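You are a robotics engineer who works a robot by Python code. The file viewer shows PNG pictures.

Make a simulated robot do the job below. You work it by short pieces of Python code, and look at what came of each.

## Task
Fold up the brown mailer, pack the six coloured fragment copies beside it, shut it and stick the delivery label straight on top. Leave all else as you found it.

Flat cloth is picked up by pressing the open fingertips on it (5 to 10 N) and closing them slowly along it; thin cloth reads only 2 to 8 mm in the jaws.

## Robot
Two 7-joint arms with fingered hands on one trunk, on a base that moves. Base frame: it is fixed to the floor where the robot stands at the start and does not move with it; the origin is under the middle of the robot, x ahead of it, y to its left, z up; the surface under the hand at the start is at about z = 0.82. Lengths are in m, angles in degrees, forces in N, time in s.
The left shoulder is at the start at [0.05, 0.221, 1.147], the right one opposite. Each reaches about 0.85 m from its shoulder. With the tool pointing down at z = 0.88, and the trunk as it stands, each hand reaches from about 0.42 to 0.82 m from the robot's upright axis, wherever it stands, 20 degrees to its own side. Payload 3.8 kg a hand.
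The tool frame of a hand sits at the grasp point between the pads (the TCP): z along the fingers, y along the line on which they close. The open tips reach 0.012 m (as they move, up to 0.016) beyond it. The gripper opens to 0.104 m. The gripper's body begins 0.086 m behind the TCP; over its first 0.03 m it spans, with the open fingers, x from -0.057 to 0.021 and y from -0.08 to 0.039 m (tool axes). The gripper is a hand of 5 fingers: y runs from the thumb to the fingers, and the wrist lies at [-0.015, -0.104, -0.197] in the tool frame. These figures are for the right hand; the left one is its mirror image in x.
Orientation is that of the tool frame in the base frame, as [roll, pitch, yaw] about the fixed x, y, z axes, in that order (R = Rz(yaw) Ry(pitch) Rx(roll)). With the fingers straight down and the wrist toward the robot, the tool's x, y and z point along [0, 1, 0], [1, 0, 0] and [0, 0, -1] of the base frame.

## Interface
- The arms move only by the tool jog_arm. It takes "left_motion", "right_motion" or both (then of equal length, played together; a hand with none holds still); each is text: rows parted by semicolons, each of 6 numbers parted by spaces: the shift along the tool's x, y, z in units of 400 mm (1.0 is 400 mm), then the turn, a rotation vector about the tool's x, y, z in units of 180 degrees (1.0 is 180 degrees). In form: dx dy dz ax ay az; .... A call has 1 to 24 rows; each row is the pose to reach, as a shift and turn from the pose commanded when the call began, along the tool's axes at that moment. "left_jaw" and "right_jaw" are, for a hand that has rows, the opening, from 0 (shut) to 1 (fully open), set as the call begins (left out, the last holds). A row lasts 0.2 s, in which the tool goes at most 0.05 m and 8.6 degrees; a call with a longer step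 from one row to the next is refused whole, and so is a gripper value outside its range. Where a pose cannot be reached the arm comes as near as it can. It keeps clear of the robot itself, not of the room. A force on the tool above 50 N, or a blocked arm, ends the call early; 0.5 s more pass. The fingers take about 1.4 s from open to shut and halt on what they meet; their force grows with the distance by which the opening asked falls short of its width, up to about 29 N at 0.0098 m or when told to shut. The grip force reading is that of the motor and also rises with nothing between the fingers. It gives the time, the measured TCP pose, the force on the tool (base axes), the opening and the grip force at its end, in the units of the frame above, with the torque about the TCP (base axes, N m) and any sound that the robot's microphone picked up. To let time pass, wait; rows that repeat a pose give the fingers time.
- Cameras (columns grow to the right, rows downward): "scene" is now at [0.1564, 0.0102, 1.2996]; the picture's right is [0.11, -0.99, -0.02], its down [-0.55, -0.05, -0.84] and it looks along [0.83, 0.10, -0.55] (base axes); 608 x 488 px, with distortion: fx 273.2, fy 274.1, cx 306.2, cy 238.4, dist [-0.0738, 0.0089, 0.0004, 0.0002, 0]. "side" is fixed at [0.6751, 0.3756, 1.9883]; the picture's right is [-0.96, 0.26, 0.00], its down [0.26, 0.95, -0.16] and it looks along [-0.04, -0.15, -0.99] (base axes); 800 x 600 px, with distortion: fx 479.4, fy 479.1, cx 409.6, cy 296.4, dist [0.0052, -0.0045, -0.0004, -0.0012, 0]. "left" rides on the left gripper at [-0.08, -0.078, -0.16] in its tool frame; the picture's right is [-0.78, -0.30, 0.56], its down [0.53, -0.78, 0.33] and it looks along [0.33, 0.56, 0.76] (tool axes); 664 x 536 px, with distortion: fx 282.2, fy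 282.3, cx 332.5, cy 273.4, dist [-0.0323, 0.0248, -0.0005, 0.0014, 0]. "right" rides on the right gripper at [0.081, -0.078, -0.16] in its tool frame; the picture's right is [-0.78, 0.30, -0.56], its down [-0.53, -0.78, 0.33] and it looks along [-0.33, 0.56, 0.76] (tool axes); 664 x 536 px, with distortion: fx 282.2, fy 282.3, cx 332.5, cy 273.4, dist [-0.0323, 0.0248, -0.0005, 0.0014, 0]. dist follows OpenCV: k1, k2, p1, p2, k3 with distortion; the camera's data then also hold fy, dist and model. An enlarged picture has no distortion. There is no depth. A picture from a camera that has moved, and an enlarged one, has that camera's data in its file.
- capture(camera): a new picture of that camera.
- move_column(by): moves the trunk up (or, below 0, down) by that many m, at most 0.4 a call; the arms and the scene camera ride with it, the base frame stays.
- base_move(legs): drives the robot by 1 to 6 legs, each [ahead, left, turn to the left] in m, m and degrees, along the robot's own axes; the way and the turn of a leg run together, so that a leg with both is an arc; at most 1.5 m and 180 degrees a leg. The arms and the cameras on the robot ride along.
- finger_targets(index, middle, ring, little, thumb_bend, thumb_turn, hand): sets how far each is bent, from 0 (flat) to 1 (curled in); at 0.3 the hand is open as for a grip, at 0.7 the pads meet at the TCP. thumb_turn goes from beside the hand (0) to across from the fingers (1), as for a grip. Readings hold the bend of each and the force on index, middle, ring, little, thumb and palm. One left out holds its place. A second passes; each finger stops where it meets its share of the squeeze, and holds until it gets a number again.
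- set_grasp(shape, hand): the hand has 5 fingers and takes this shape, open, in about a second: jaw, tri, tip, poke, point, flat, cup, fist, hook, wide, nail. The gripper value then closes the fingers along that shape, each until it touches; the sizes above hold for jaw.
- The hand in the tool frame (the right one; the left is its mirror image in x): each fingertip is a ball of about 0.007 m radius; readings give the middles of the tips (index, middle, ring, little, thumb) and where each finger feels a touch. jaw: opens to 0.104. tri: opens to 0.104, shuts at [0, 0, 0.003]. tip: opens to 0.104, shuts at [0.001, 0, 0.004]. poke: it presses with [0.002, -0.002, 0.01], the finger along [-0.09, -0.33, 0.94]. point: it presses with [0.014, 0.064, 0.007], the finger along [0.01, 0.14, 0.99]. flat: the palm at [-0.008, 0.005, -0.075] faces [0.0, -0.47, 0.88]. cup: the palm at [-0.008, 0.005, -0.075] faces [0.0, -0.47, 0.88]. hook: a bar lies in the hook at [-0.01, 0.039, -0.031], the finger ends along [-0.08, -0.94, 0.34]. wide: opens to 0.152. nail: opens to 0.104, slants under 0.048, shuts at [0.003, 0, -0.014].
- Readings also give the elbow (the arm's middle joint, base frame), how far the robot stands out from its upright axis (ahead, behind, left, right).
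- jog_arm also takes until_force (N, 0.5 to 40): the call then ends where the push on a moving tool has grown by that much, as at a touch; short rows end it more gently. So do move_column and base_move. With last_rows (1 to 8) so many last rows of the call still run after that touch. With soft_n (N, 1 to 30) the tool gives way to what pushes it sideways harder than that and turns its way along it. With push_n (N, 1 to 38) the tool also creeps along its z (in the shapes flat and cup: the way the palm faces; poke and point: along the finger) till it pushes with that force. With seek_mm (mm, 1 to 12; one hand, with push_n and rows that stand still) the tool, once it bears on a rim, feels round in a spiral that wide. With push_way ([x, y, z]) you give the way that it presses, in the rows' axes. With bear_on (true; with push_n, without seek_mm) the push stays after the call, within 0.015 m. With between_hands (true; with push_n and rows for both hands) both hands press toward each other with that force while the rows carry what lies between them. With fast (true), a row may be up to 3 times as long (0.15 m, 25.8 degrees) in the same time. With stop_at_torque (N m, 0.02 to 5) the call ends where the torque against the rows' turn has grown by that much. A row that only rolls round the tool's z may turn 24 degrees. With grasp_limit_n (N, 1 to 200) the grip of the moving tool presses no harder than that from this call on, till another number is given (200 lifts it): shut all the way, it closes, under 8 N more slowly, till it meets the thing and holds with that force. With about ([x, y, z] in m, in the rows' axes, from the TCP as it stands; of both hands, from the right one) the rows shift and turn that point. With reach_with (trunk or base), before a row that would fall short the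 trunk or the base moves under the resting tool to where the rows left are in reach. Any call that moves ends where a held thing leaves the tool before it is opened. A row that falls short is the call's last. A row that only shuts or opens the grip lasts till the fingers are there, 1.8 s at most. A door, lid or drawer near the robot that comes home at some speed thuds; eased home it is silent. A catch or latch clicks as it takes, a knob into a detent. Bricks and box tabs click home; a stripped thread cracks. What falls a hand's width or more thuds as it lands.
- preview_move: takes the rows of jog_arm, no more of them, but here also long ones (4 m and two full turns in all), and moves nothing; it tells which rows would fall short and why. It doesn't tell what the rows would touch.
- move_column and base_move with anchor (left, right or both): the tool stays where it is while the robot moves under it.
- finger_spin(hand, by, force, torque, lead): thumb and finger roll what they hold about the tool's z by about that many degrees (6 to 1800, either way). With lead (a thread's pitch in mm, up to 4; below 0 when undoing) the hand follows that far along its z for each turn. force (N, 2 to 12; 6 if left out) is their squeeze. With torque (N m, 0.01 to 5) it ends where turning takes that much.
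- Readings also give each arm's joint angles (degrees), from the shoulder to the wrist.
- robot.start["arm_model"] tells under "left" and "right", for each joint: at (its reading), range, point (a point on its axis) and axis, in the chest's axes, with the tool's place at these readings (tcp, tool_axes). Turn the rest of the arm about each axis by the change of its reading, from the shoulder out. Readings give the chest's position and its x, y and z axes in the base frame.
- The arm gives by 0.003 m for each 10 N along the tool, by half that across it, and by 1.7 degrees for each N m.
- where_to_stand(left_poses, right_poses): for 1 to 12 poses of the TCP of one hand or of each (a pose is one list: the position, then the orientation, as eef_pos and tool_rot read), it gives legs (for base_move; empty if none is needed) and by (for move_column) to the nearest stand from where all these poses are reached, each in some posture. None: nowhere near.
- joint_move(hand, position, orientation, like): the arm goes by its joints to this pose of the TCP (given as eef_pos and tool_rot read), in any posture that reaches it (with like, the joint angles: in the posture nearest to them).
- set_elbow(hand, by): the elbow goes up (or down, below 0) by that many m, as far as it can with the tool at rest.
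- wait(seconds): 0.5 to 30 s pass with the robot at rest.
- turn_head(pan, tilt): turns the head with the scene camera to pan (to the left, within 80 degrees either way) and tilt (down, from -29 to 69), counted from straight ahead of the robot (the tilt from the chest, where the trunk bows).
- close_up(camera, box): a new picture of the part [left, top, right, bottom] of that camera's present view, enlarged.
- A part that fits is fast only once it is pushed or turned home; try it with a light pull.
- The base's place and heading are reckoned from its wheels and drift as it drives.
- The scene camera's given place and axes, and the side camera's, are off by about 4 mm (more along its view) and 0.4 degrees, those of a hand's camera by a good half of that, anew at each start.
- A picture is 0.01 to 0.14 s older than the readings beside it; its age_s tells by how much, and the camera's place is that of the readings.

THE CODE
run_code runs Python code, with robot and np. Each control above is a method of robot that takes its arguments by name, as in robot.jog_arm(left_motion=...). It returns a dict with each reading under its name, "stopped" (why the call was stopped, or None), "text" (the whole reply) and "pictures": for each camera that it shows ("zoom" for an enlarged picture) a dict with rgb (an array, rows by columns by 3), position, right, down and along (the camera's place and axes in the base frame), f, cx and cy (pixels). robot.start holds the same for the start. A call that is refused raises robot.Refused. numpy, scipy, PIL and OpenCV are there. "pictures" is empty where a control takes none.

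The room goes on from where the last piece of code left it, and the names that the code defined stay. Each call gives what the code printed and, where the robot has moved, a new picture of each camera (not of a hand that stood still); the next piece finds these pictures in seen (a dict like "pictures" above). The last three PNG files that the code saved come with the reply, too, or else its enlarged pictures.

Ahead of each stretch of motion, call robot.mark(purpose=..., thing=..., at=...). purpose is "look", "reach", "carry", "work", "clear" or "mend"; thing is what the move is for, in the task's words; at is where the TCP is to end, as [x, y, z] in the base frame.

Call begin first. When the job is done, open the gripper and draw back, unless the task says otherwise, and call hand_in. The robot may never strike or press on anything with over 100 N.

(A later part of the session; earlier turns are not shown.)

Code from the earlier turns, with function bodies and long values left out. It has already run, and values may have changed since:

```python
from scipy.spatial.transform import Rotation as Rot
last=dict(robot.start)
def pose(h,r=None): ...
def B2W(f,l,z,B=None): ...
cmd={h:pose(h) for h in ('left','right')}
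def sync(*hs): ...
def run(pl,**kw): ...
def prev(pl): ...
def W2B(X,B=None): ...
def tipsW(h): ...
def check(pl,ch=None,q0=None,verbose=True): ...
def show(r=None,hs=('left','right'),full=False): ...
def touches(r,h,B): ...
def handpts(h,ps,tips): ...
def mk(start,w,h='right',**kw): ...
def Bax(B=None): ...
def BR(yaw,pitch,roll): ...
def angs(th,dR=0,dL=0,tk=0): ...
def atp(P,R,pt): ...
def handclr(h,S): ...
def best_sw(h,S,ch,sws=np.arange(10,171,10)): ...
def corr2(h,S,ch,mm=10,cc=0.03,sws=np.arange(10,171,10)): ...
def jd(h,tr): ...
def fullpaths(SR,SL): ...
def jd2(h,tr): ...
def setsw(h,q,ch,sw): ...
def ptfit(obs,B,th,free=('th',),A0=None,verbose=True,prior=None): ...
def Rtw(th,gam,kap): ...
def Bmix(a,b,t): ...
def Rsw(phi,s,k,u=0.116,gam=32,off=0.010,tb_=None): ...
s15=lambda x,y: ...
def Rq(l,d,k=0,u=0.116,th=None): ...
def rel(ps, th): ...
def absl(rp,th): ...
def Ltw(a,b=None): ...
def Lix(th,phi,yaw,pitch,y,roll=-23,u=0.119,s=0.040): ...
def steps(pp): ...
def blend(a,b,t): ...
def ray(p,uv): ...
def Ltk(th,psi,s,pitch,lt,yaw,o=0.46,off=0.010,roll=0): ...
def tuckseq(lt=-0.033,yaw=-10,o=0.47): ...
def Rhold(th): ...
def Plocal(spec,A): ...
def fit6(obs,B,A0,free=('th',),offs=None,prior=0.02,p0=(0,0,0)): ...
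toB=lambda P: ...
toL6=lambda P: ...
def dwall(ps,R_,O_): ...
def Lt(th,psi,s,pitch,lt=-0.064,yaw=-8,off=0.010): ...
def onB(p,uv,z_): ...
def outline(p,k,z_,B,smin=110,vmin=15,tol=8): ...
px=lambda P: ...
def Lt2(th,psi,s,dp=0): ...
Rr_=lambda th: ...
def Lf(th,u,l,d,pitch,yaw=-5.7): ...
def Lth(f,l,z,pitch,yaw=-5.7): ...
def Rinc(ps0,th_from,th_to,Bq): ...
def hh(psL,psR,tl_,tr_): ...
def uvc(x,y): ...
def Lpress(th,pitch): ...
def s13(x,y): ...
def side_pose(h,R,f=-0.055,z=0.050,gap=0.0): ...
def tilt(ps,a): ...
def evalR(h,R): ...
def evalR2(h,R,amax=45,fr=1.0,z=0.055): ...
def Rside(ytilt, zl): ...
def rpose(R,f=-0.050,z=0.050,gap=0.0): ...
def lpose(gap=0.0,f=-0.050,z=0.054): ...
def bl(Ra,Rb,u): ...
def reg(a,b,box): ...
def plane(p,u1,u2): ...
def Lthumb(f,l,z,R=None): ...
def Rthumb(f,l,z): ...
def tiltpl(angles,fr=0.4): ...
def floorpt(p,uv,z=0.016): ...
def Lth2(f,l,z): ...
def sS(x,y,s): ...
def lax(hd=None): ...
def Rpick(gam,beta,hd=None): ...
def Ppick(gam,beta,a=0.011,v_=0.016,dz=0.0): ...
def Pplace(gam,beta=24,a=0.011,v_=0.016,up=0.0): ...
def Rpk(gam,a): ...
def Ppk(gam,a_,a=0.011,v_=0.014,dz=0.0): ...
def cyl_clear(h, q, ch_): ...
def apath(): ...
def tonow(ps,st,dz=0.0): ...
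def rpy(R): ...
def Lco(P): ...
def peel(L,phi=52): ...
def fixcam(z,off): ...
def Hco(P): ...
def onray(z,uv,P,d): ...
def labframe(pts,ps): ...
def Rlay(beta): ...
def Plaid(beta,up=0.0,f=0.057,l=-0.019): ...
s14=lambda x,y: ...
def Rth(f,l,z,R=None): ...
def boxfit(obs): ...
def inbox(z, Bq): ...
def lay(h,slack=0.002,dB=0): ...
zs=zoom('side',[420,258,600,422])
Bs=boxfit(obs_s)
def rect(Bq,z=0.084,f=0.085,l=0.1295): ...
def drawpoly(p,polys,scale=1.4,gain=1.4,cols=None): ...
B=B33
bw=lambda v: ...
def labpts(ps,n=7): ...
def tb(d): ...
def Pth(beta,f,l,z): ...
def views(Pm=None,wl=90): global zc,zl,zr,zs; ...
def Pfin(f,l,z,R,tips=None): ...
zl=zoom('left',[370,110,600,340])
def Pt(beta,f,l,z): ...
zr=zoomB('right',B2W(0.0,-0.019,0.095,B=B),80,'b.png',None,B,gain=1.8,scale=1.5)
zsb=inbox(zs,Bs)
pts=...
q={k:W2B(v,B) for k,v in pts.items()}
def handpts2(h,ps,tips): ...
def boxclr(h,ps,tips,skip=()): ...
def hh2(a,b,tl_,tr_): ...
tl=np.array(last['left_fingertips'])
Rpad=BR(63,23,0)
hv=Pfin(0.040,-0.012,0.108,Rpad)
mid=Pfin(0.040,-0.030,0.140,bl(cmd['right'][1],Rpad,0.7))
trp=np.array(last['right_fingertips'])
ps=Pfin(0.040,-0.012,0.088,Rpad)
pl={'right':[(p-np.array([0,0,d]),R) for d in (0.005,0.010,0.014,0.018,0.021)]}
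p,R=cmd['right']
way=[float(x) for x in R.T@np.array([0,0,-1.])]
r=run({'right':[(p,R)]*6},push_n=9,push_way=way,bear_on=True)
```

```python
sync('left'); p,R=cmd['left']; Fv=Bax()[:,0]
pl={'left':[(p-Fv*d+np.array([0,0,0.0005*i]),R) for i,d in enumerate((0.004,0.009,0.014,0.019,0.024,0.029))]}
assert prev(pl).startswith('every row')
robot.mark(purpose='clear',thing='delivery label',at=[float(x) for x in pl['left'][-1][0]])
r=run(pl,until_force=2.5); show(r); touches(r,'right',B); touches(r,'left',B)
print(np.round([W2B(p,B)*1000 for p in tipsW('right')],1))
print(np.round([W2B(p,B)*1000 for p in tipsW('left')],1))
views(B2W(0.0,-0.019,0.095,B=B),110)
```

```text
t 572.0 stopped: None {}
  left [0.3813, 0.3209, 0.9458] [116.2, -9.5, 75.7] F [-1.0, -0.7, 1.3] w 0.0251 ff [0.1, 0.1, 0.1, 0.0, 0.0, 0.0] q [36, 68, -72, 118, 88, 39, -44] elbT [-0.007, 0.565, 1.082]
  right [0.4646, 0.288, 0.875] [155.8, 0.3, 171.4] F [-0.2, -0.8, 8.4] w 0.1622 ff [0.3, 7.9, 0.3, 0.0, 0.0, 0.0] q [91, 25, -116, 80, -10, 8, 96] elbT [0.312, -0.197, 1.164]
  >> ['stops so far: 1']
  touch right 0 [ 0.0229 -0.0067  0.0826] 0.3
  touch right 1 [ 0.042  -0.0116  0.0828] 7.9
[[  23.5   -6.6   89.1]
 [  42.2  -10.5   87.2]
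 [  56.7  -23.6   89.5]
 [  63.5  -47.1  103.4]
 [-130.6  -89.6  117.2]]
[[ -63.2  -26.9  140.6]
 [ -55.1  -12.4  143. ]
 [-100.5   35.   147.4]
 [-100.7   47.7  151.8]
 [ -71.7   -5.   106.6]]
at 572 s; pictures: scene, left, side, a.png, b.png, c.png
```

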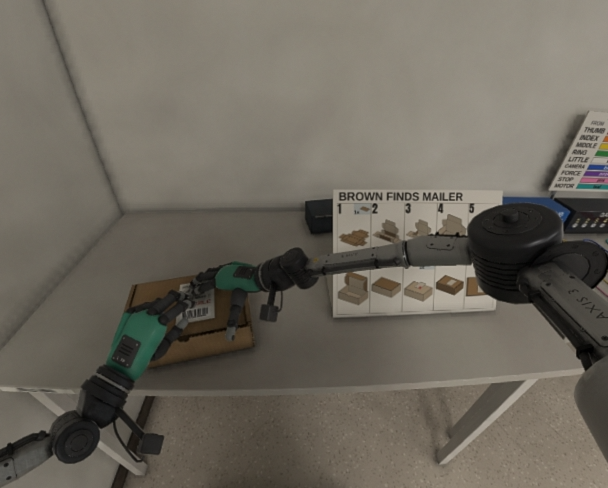

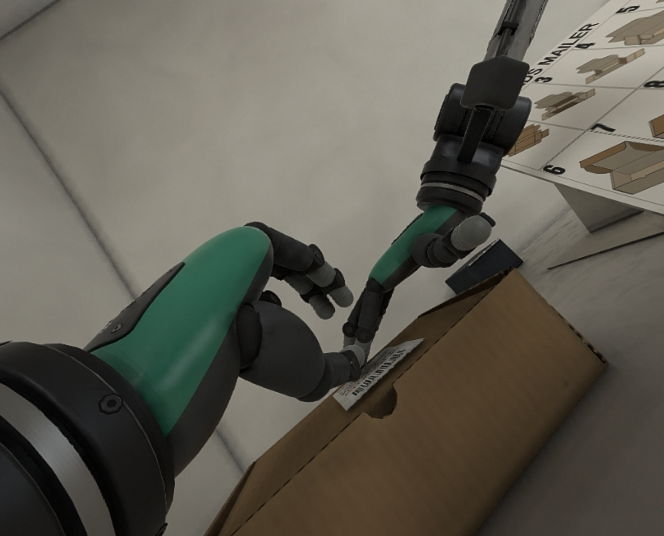

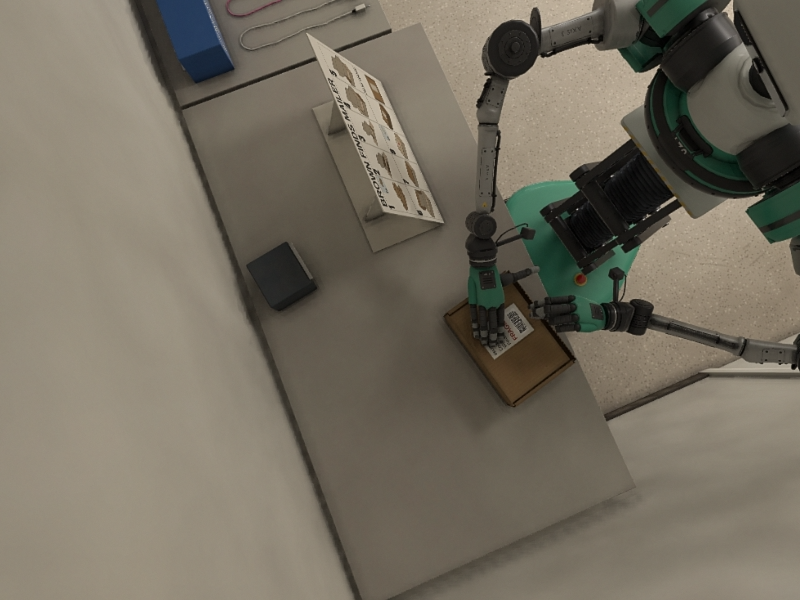

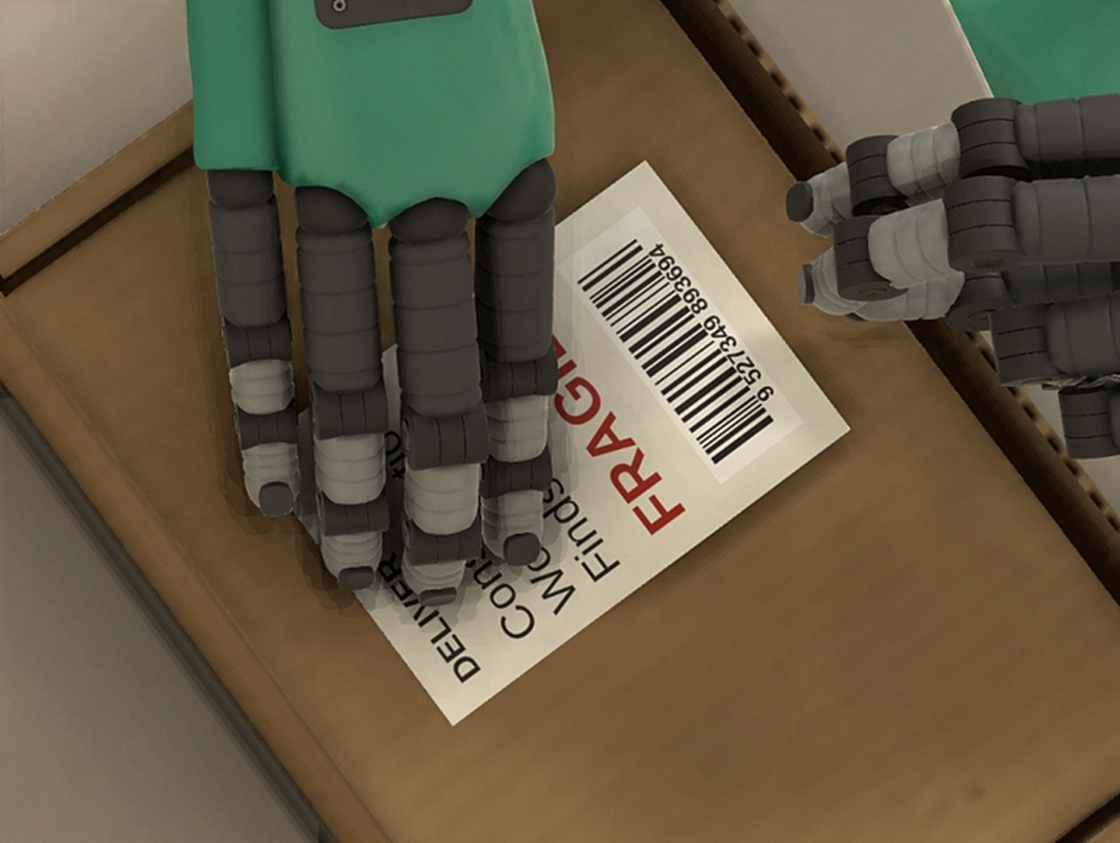

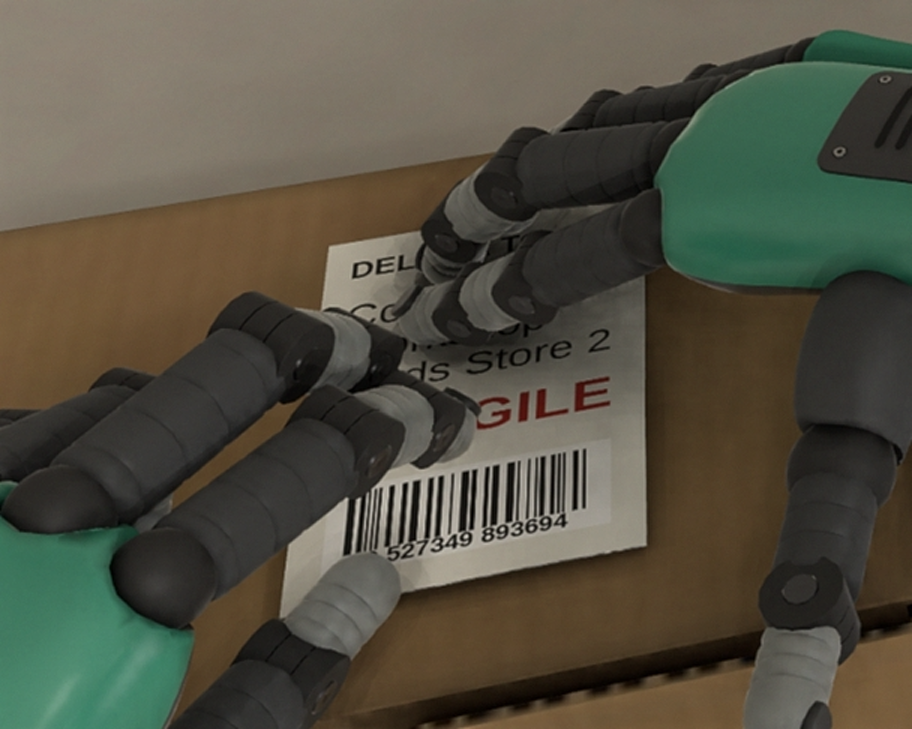

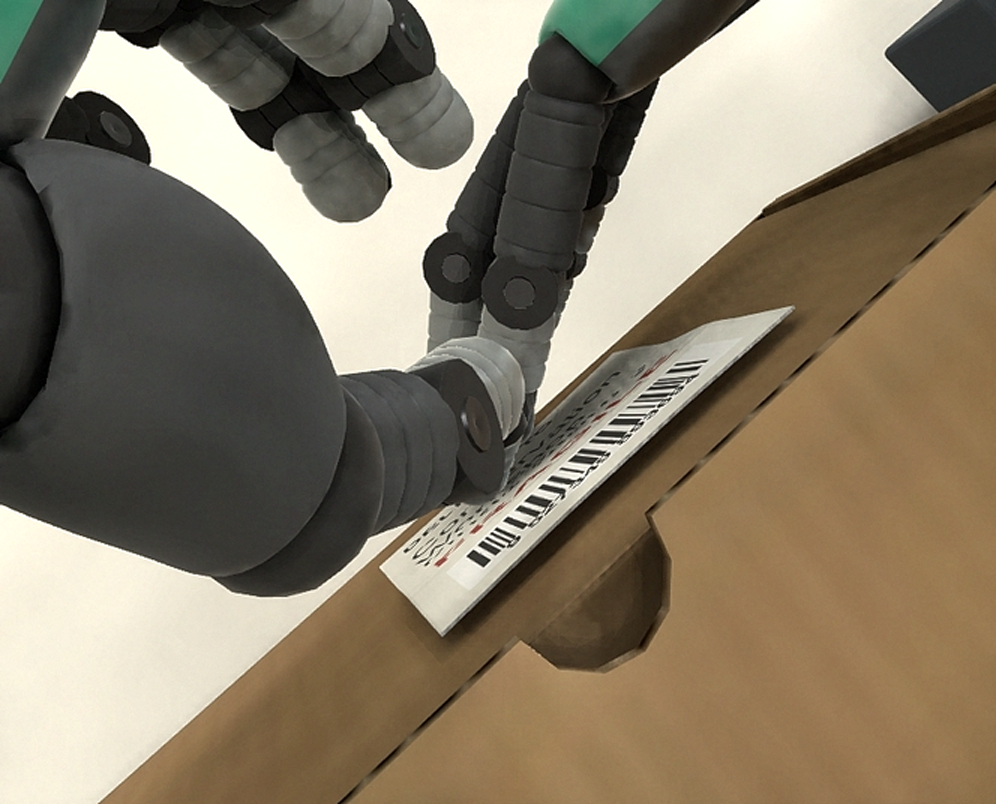

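```python
trp=np.array([[0.0078,0.073,-0.005],[-0.0108,0.076,-0.0003],[-0.0296,0.0743,-0.0043],[-0.0464,0.0637,-0.0242],[0.1083,-0.0446,-0.089]])
from scipy.optimize import brentq
slope=np.tan(np.radians(1.5))
def lvl(roll,yaw=42,pitch=23):
    d=Bax().T@BR(yaw,pitch,roll)@(trp[2]-trp[1]); return d[2]-slope*d[0]
roll=brentq(lvl,-25,25); Rd=BR(42,23,roll); print('roll',roll,np.round(Bax().T@Rd@(trp-trp[1]).T*1000).T.tolist())
pair=(trp[1]+trp[2])/2
zc0=lambda f:0.0892+slope*(f-0.042)
def Pd(f,l,dz,R=None): return atp(B2W(f,l,zc0(f)+dz,B=B),Rd if R is None else R,pair)
spots=[(0.042,-0.002),(0.042,-0.038),(0.003,-0.038),(0.003,-0.002),(-0.036,-0.002),(-0.036,-0.038)]
sync('left'); pL,RL=cmd['left']
print(robot.start['arm_model']['left'].keys() if isinstance(robot.start['arm_model']['left'],dict) else '')
for tgt,yw,pt in [((-0.13,0.15,0.20),0,0),((-0.10,0.20,0.20),0,0),((-0.10,0.20,0.20),15,-10),((-0.12,0.18,0.18),20,-10),((-0.09,0.22,0.18),15,-15)]:
    Rg=Rot.from_euler('z',yw,degrees=True).as_matrix()@Rot.from_rotvec(Bax()[:,1]*np.radians(pt)).as_matrix()@RL
    g=(B2W(*tgt,B=B),Rg); pl={'left':mk(cmd['left'],[(B2W(-0.085,0.02,0.165,B=B),bl(RL,Rg,0.2)),g],h='left')}
    print(tgt,yw,pt,[hh2(g,Pd(*s,-0.004),tl,trp)[0] for s in spots]); check(pl)
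for s in spots:
    ps=Pd(*s,-0.002); print(s,boxclr('right',ps,trp,('f1','f2'))); 
check({'right':mk(pose('right'),[Pd(*s,0) for s in spots],h='right')})
```

```text
roll 8.298630636446045 [[-15.0, 10.0, 6.0], [0.0, 0.0, 0.0], [10.0, -16.0, 0.0], [10.0, -42.0, 12.0], [-184.0, -14.0, 51.0]]
dict_keys(['at', 'range', 'point', 'axis', 'slides', 'tcp', 'tool_axes'])
(-0.13, 0.15, 0.2) 0 0 [148, 180, 189, 158, 160, 190]
6 rows {'ik_left': (-0.0, 5, 0.0), 'lim_left': (13.999, 3), 'wall': (0.11, 2, 'left', 'elbow'), 'backwall': (0.449, 5, 'right', 'f3'), 'card': (0.084, 0, 'right', 'j6'), 'table': (0.118, 0, 'left', 'thenar'), 'hands': (0.062, 0, 'f0', 'palm1')} {'left': [34, 105, -72, 127, 72, 53, -9]}
(-0.1, 0.2, 0.2) 0 0 [198, 231, 234, 203, 196, 226]
8 rows {'ik_left': (-0.0, 7, 0.0), 'lim_left': (16.187, 3), 'wall': (0.11, 2, 'left', 'elbow'), 'backwall': (0.449, 7, 'right', 'f3'), 'card': (0.084, 0, 'right', 'j6'), 'table': (0.116, 0, 'left', 'thenar'), 'hands': (0.06, 0, 'f0', 'palm1')} {'left': [35, 103, -70, 117, 65, 53, 3]}
(-0.1, 0.2, 0.2) 15 -10 [200, 232, 219, 188, 169, 202]
8 rows {'ik_left': (-0.0, 7, 0.0), 'lim_left': (14.136, 3), 'wall': (0.11, 3, 'left', 'elbow'), 'backwall': (0.449, 7, 'right', 'f3'), 'card': (0.084, 0, 'right', 'j6'), 'table': (0.115, 0, 'left', 'thenar'), 'hands': (0.06, 0, 'f0', 'palm1')} {'left': [31, 100, -73, 123, 84, 64, -27]}
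(-0.12, 0.18, 0.18) 20 -10 [171, 204, 196, 168, 144, 175]
7 rows {'ik_left': (-0.0, 6, 0.0), 'lim_left': (13.496, 3), 'wall': (0.11, 4, 'left', 'elbow'), 'backwall': (0.449, 6, 'right', 'f3'), 'card': (0.084, 0, 'right', 'j6'), 'table': (0.117, 0, 'left', 'thenar'), 'hands': (0.06, 0, 'f0', 'palm1')} {'left': [27, 97, -74, 127, 89, 69, -40]}
(-0.09, 0.22, 0.18) 15 -15 [212, 245, 232, 200, 185, 219]
8 rows {'ik_left': (-0.0, 7, 0.0), 'lim_left': (17.087, 2), 'wall': (0.11, 4, 'left', 'elbow'), 'backwall': (0.449, 7, 'right', 'f3'), 'card': (0.084, 0, 'right', 'j6'), 'table': (0.116, 0, 'left', 'thenar'), 'hands': (0.061, 0, 'f0', 'palm1')} {'left': [30, 94, -73, 114, 78, 69, -25]}
(0.042, -0.002) {'cam': 117, 'f0': 2, 'f3': 8, 'palm1': 46, 'palm2': 39, 'stalk': 89, 'thumb': 35, 'wrist': 41}
(0.042, -0.038) {'cam': 117, 'f0': 2, 'f3': 8, 'palm1': 46, 'palm2': 39, 'stalk': 98, 'thumb': 35, 'wrist': 46}
(0.003, -0.038) {'cam': 143, 'f0': 1, 'f3': 7, 'palm1': 45, 'palm2': 38, 'stalk': 113, 'thumb': 38, 'wrist': 49}
(0.003, -0.002) {'cam': 143, 'f0': 1, 'f3': 7, 'palm1': 45, 'palm2': 38, 'stalk': 105, 'thumb': 38, 'wrist': 45}
(-0.036, -0.002) {'cam': 173, 'f0': 0, 'f3': 6, 'palm1': 47, 'palm2': 37, 'stalk': 130, 'thumb': 61, 'wrist': 64}
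(-0.036, -0.038) {'cam': 173, 'f0': 0, 'f3': 6, 'palm1': 47, 'palm2': 37, 'stalk': 136, 'thumb': 61, 'wrist': 67}
9 rows {'ik_right': (-0.0, 8, 0.0), 'lim_right': (24.679, 8), 'wall': (0.129, 0, 'left', 'elbow'), 'backwall': (0.457, 0, 'right', 'f3'), 'card': (0.105, 0, 'right', 'j6'), 'table': (0.106, 0, 'right', 'thenar'), 'hands': (-0.009, 7, 'thumb', 'f0')} {'right': [96, 32, -122, 112, -4, -30, 108]}
at 572 s; pictures: none, as the robot has not moved
```

```python
Rg=Rot.from_euler('z',15,degrees=True).as_matrix()@Rot.from_rotvec(Bax()[:,1]*np.radians(-10)).as_matrix()@RL
gL=(B2W(-0.110,0.185,0.185,B=B),Rg)
plL=mk(cmd['left'],[(B2W(-0.082,0.02,0.165,B=B),bl(RL,Rg,0.2)),gL],h='left',n=8)
sync('right'); p,R=cmd['right']
up1=(p+[0,0,0.007],R); up2=(p+[0,0,0.015],R)
top=Pd(*spots[0],0.013)
plR=[up1,up2]+mk(up2,[top],h='right',n=6)
pl={'left':plL,'right':plR}
print([hh2(a,b,tl,trp)[0] for a,b in zip(plL,plR)],[min(boxclr('right',b,trp).values()) for b in plR],[min(boxclr('left',a,tl).values()) for a in plL])
print(steps([cmd['left']]+plL)); check(pl); assert prev(pl).startswith('every row')
robot.mark(purpose='clear',thing='delivery label',at=[float(x) for x in gL[0]])
r=run(pl); show(r); sync()
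print(np.round([W2B(p,B)*1000 for p in tipsW('right')],1)); print(last['right_fingertips'])
views(B2W(0.0,-0.019,0.09,B=B),60)
```

```text
[57, 78, 103, 123, 140, 153, 166, 173] [2, 10, 11, 11, 11, 11, 11, 11] [26, 49, 58, 64, 69, 73, 85, 93]
[(0.016, 1.0), (0.032, 2.2), (0.032, 3.2), (0.032, 3.0), (0.032, 2.7), (0.032, 2.5), (0.032, 2.3), (0.016, 1.1)]
8 rows {'ik_left': (-0.0, 7, 0.0), 'lim_left': (15.469, 3), 'ik_right': (-0.0, 7, 0.0), 'lim_right': (24.451, 7), 'wall': (0.11, 4, 'left', 'elbow'), 'backwall': (0.448, 0, 'right', 'f3'), 'card': (0.086, 0, 'right', 'j6'), 'table': (0.111, 0, 'right', 'thenar'), 'hands': (0.058, 0, 'f0', 'f0')} {'left': [29, 98, -74, 124, 84, 65, -31], 'right': [100, 20, -123, 94, 4, -20, 110]}
t 574.7 stopped: None {}
  left [0.2807, 0.4934, 1.0066] [107.5, -14.8, 92.4] F [0.0, 0.1, -0.6] w 0.0251 ff [0.0, 0.0, 0.0, 0.0, 0.0, 0.0] q [27, 98, -72, 124, 84, 66, -31] elbT [-0.083, 0.583, 1.21]
  right [0.4271, 0.3172, 0.8886] [158.3, -8.0, 150.6] F [0.4, -1.2, 1.4] w 0.1618 ff [0.0, 0.6, 0.0, 0.0, 0.0, 0.1] q [100, 19, -124, 93, 6, -20, 109] elbT [0.32, -0.164, 1.204]
  >> ['stops so far: 1']
[[  21.5   18.5  100.2]
 [  33.2    4.2   89.3]
 [  46.8   -9.1   95.6]
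 [  46.5  -34.5  107.7]
 [-146.5   -8.1  149. ]]
[[0.0082, 0.0738, -0.0037], [-0.0117, 0.0699, 0.0036], [-0.0296, 0.0743, -0.0043], [-0.0464, 0.0637, -0.0242], [0.1069, -0.0455, -0.0893]]
at 575 s; pictures: scene, right, left, side, a.png, b.png, c.png
```

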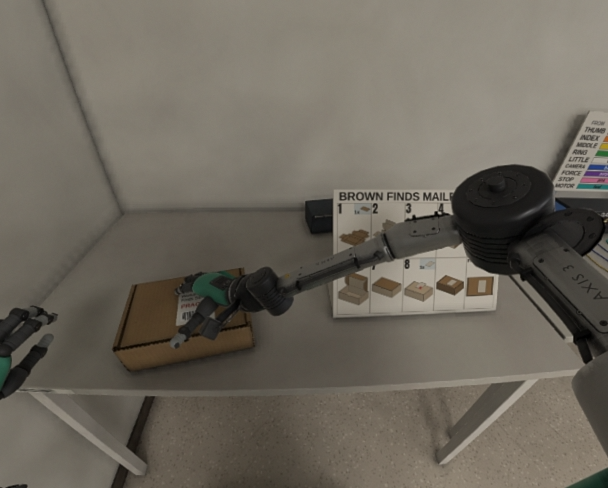

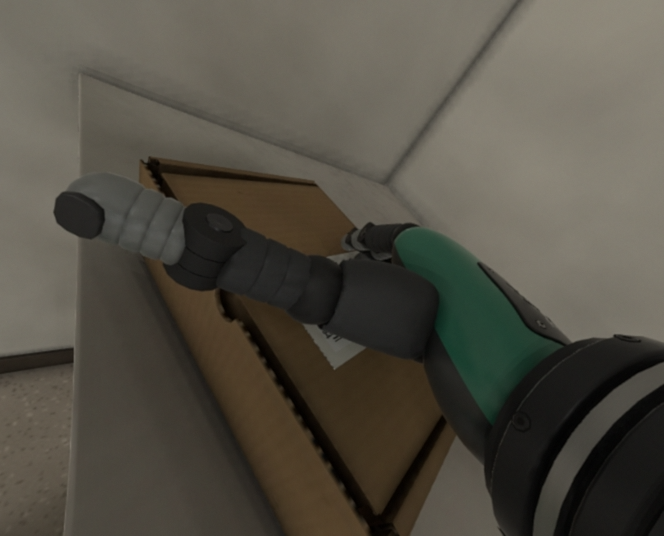

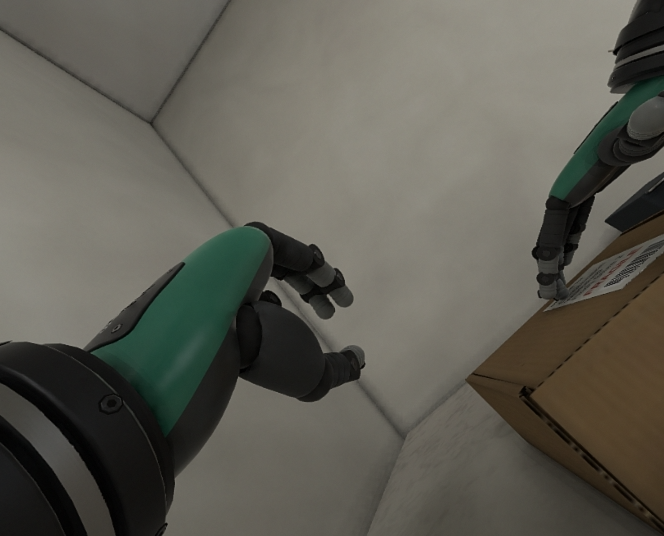

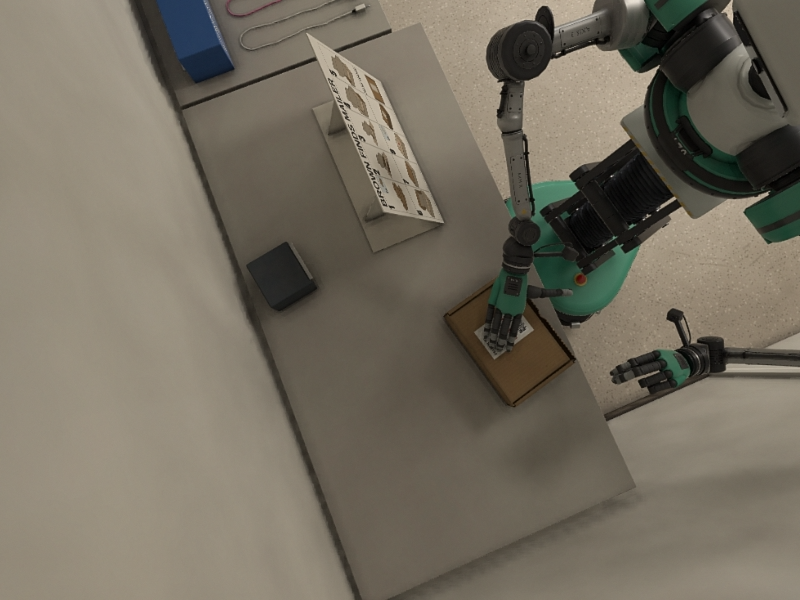

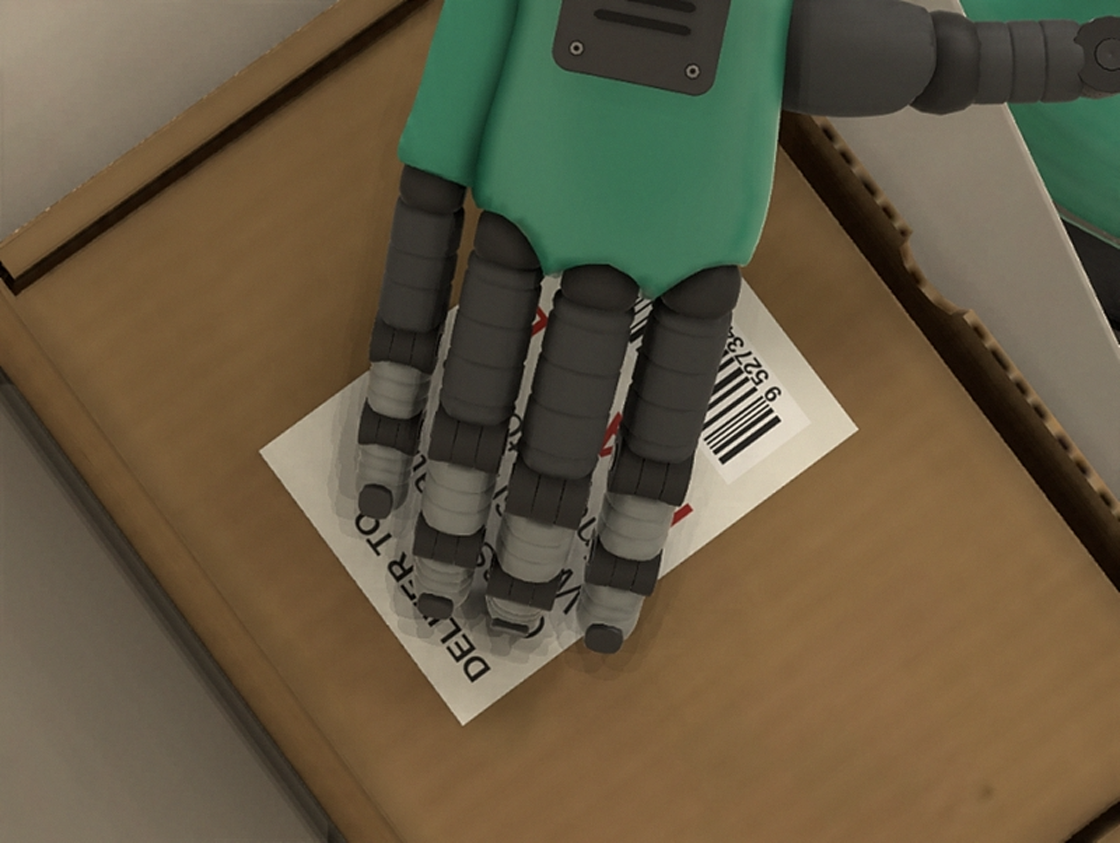

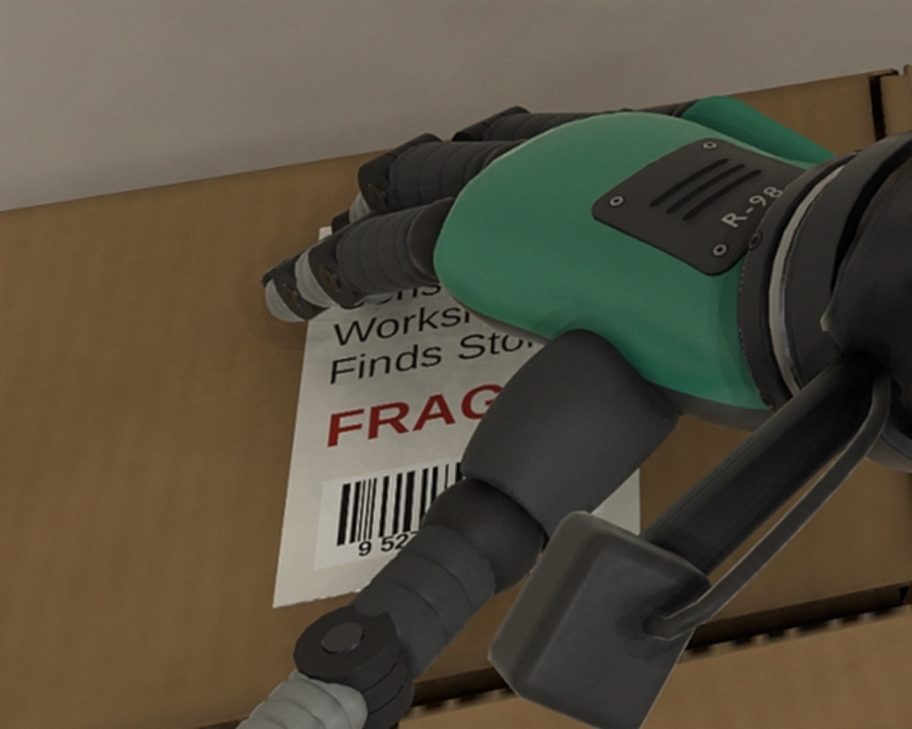

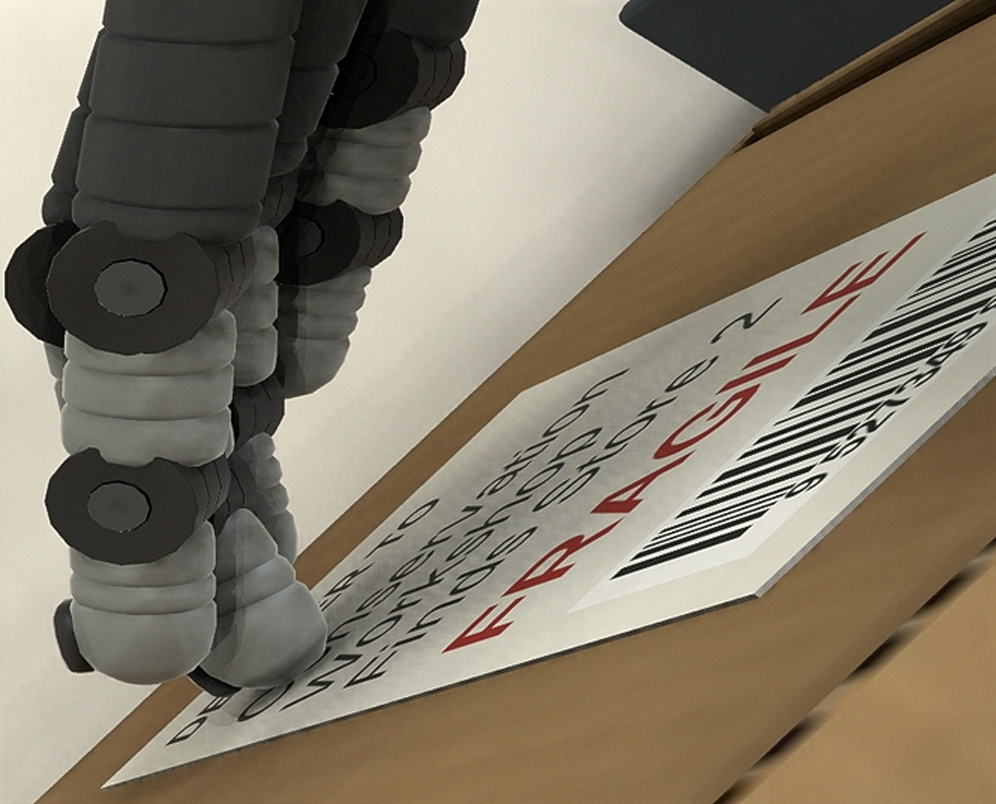

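```python
Pm=tipsW('right')[1]; R=cmd['right'][1]
nom=atp(Pm,Rd,trp[1])
rows=[((cmd['right'][0]+nom[0])/2,bl(R,Rd,0.5)),nom,(nom[0]-[0,0,0.003],Rd),(nom[0]-[0,0,0.0055],Rd),(nom[0]-[0,0,0.0055],Rd)]
robot.mark(purpose='work',thing='delivery label',at=[float(x) for x in rows[-1][0]])
r=run({'right':rows}); show(r,hs=('right',)); touches(r,'right',B)
print(np.round([W2B(p,B)*1000 for p in tipsW('right')],1)); print(last['right_fingertips'],last['right_bend'])
print('cmd-meas',np.round((cmd['right'][0]-pose('right')[0])*1000,1))
```

```text
t 575.8 stopped: None {}
  right [0.4256, 0.3146, 0.8801] [156.1, -8.4, 150.6] F [-0.8, -0.9, 6.7] w 0.1618 ff [0.1, 6.5, 0.3, 0.0, 0.0, 0.1] q [95, 21, -120, 94, 0, -21, 109] elbT [0.318, -0.179, 1.178]
  >> ['stops so far: 1']
  touch right 1 [0.0346 0.0029 0.0831] 6.5
[[  18.7   15.3   94.2]
 [  34.2    4.    88.3]
 [  44.   -12.4   89.4]
 [  43.3  -38.1  100.7]
 [-150.5  -11.8  138.2]]
[[0.0082, 0.0738, -0.0037], [-0.0112, 0.0761, 0.0007], [-0.0296, 0.0743, -0.0043], [-0.0464, 0.0637, -0.0242], [0.1069, -0.0455, -0.0893]] [0.21, 0.2, 0.2, 0.19, 0.0, 0.05]
cmd-meas [-0.6 -0.3 -4.4]
at 576 s; pictures: scene, right, side
```

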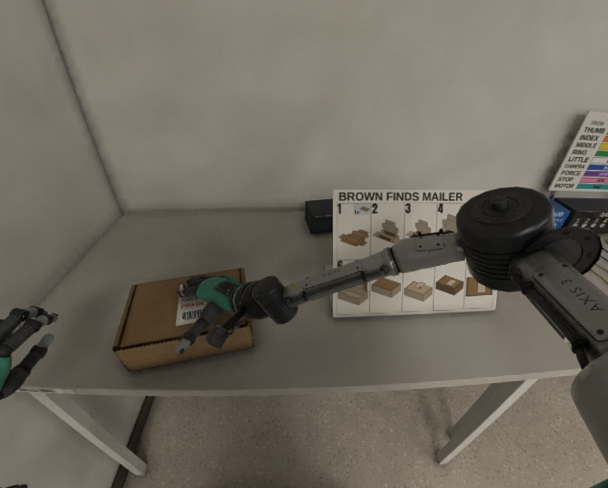

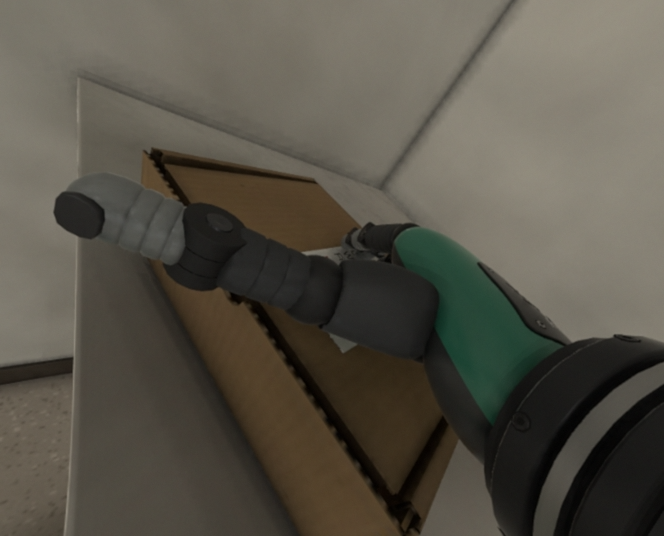

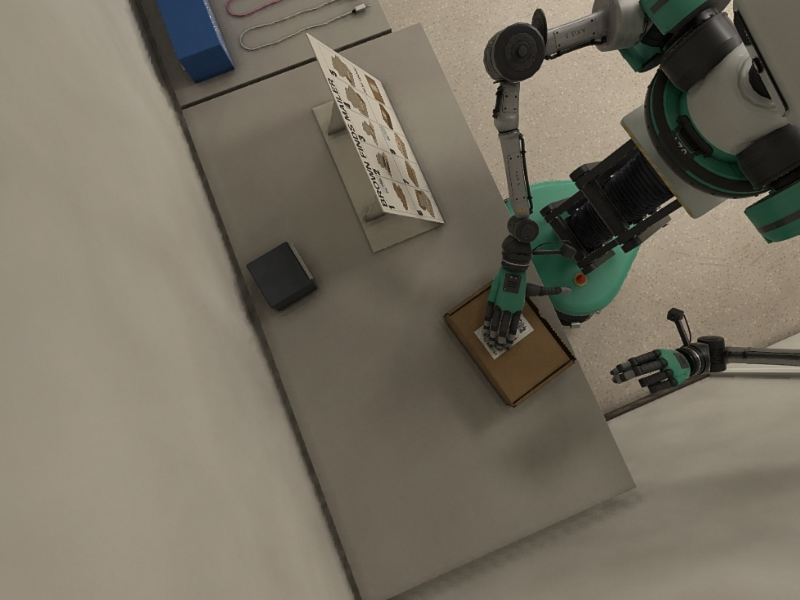

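```python
trp=np.array(last['right_fingertips']); pair=(trp[1]+trp[2])/2
rollD=roll+4.3; Rd=BR(42,23,rollD)
def dab(f,l,depth=0.0065,Rn=None):
    Rn=Rd if Rn is None else Rn
    p,R=cmd['right']; c=W2B(p+R@pair,B); zt=zc0(c[0])
    a=(p+[0,0,zt+0.007-c[2]],R)
    m=Pd((c[0]+f)/2,(c[1]+l)/2,0.010,bl(R,Rn,0.5))
    rows=[a,m,Pd(f,l,0.007,Rn),Pd(f,l,-0.001,Rn),Pd(f,l,-depth,Rn),Pd(f,l,-depth,Rn)]
    assert prev({'right':rows}).startswith('every row')
    robot.mark(purpose='work',thing='delivery label',at=[float(x) for x in rows[-1][0]])
    r=run({'right':rows}); show(r,hs=('right',)); touches(r,'right',B)
    print(np.round([W2B(p,B)*1000 for p in tipsW('right')[:4]],1).tolist(),last['right_bend'])
    return r
r=dab(0.042,-0.038)
```

```text
t 577.3 stopped: None {}
  right [0.4373, 0.2836, 0.8823] [155.9, -12.5, 150.6] F [-2.1, -2.5, 7.6] w 0.1618 ff [0.1, 7.5, 0.2, 0.0, 0.0, 0.0] q [93, 28, -118, 95, -3, -15, 110] elbT [0.311, -0.212, 1.172]
  >> ['stops so far: 1']
  touch right 1 [ 0.0366 -0.0297  0.0837] 7.5
  touch right 2 [ 0.0464 -0.0465  0.0848] 0.2
[[21.5, -19.7, 96.8], [35.3, -33.3, 88.7], [46.5, -47.1, 89.3], [46.3, -73.4, 99.2]] [0.21, 0.21, 0.2, 0.19, 0.0, 0.05]
at 577 s; pictures: scene, right, side
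```

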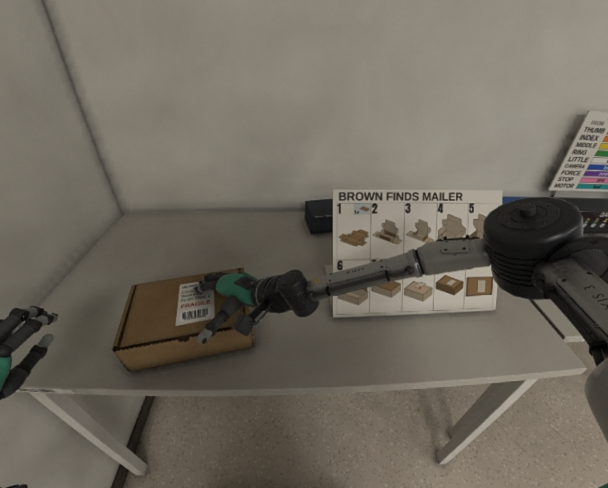

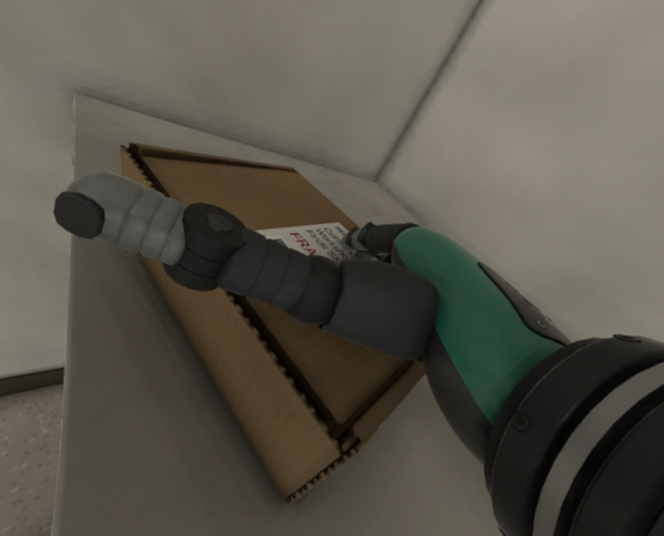

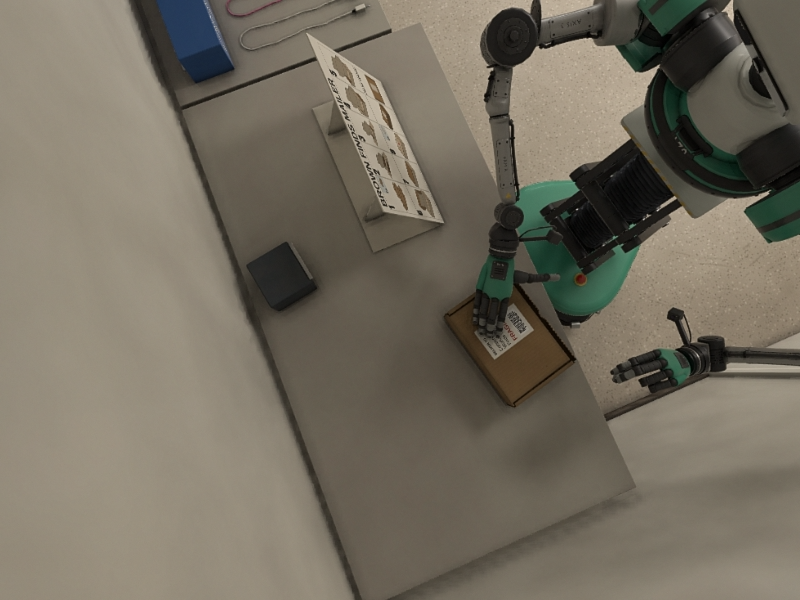

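```python
def Pd1(f,l,dz): return atp(B2W(f,l,zc0(f)+dz,B=B),Rd,trp[1])
def dabs(pp,depth=0.006):
    p,R=cmd['right']; c=W2B(p+R@trp[1],B)[:2]; rows=[]
    for f,l in pp:
        rows+=[Pd1(c[0],c[1],0.007),Pd1(c[0]+0.6*(f-c[0]),c[1]+0.6*(l-c[1]),0.010),Pd1(f,l,0.007),Pd1(f,l,-0.001),Pd1(f,l,-depth),Pd1(f,l,-depth)]; c=(f,l)
    assert prev({'right':rows}).startswith('every row'); check({'right':rows})
    robot.mark(purpose='work',thing='delivery label',at=[float(x) for x in rows[-1][0]])
    r=run({'right':rows}); show(r,hs=('right',)); touches(r,'right',B)
    print(np.round([W2B(p,B)*1000 for p in tipsW('right')[:4]],1).tolist(),last['right_bend'])
    return r
r=dabs([(0.043,-0.048),(0.003,-0.048),(0.003,-0.021),(0.003,0.005)])
views(B2W(0.0,-0.019,0.09,B=B),60)
```

```text
24 rows {'ik_right': (-0.0, 23, 0.0), 'lim_right': (26.035, 7), 'wall': (0.113, 23, 'left', 'elbow'), 'backwall': (0.45, 2, 'right', 'f3'), 'card': (0.126, 5, 'right', 'j6'), 'table': (0.106, 10, 'right', 'thenar'), 'hands': (0.183, 20, 'f0', 'thumb')} {'right': [94, 24, -119, 99, 0, -22, 111]}
t 582.2 stopped: None {}
  right [0.3932, 0.3058, 0.8804] [155.9, -12.4, 150.7] F [-2.6, -3.3, 8.5] w 0.1618 ff [0.1, 7.8, 0.4, 0.0, 0.1, 0.1] q [93, 25, -118, 100, -2, -23, 111] elbT [0.312, -0.197, 1.17]
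  >> ['stops so far: 1']
  touch right 1 [0.0023 0.0042 0.0815] 7.8
  touch right 2 [ 0.0103 -0.0128  0.0823] 0.4
[[-13.3, 15.4, 94.9], [0.5, 1.9, 86.8], [10.8, -12.4, 88.8], [11.5, -38.2, 97.4]] [0.21, 0.21, 0.2, 0.19, 0.0, 0.05]
at 582 s; pictures: scene, right, side, a.png, b.png, c.png
```

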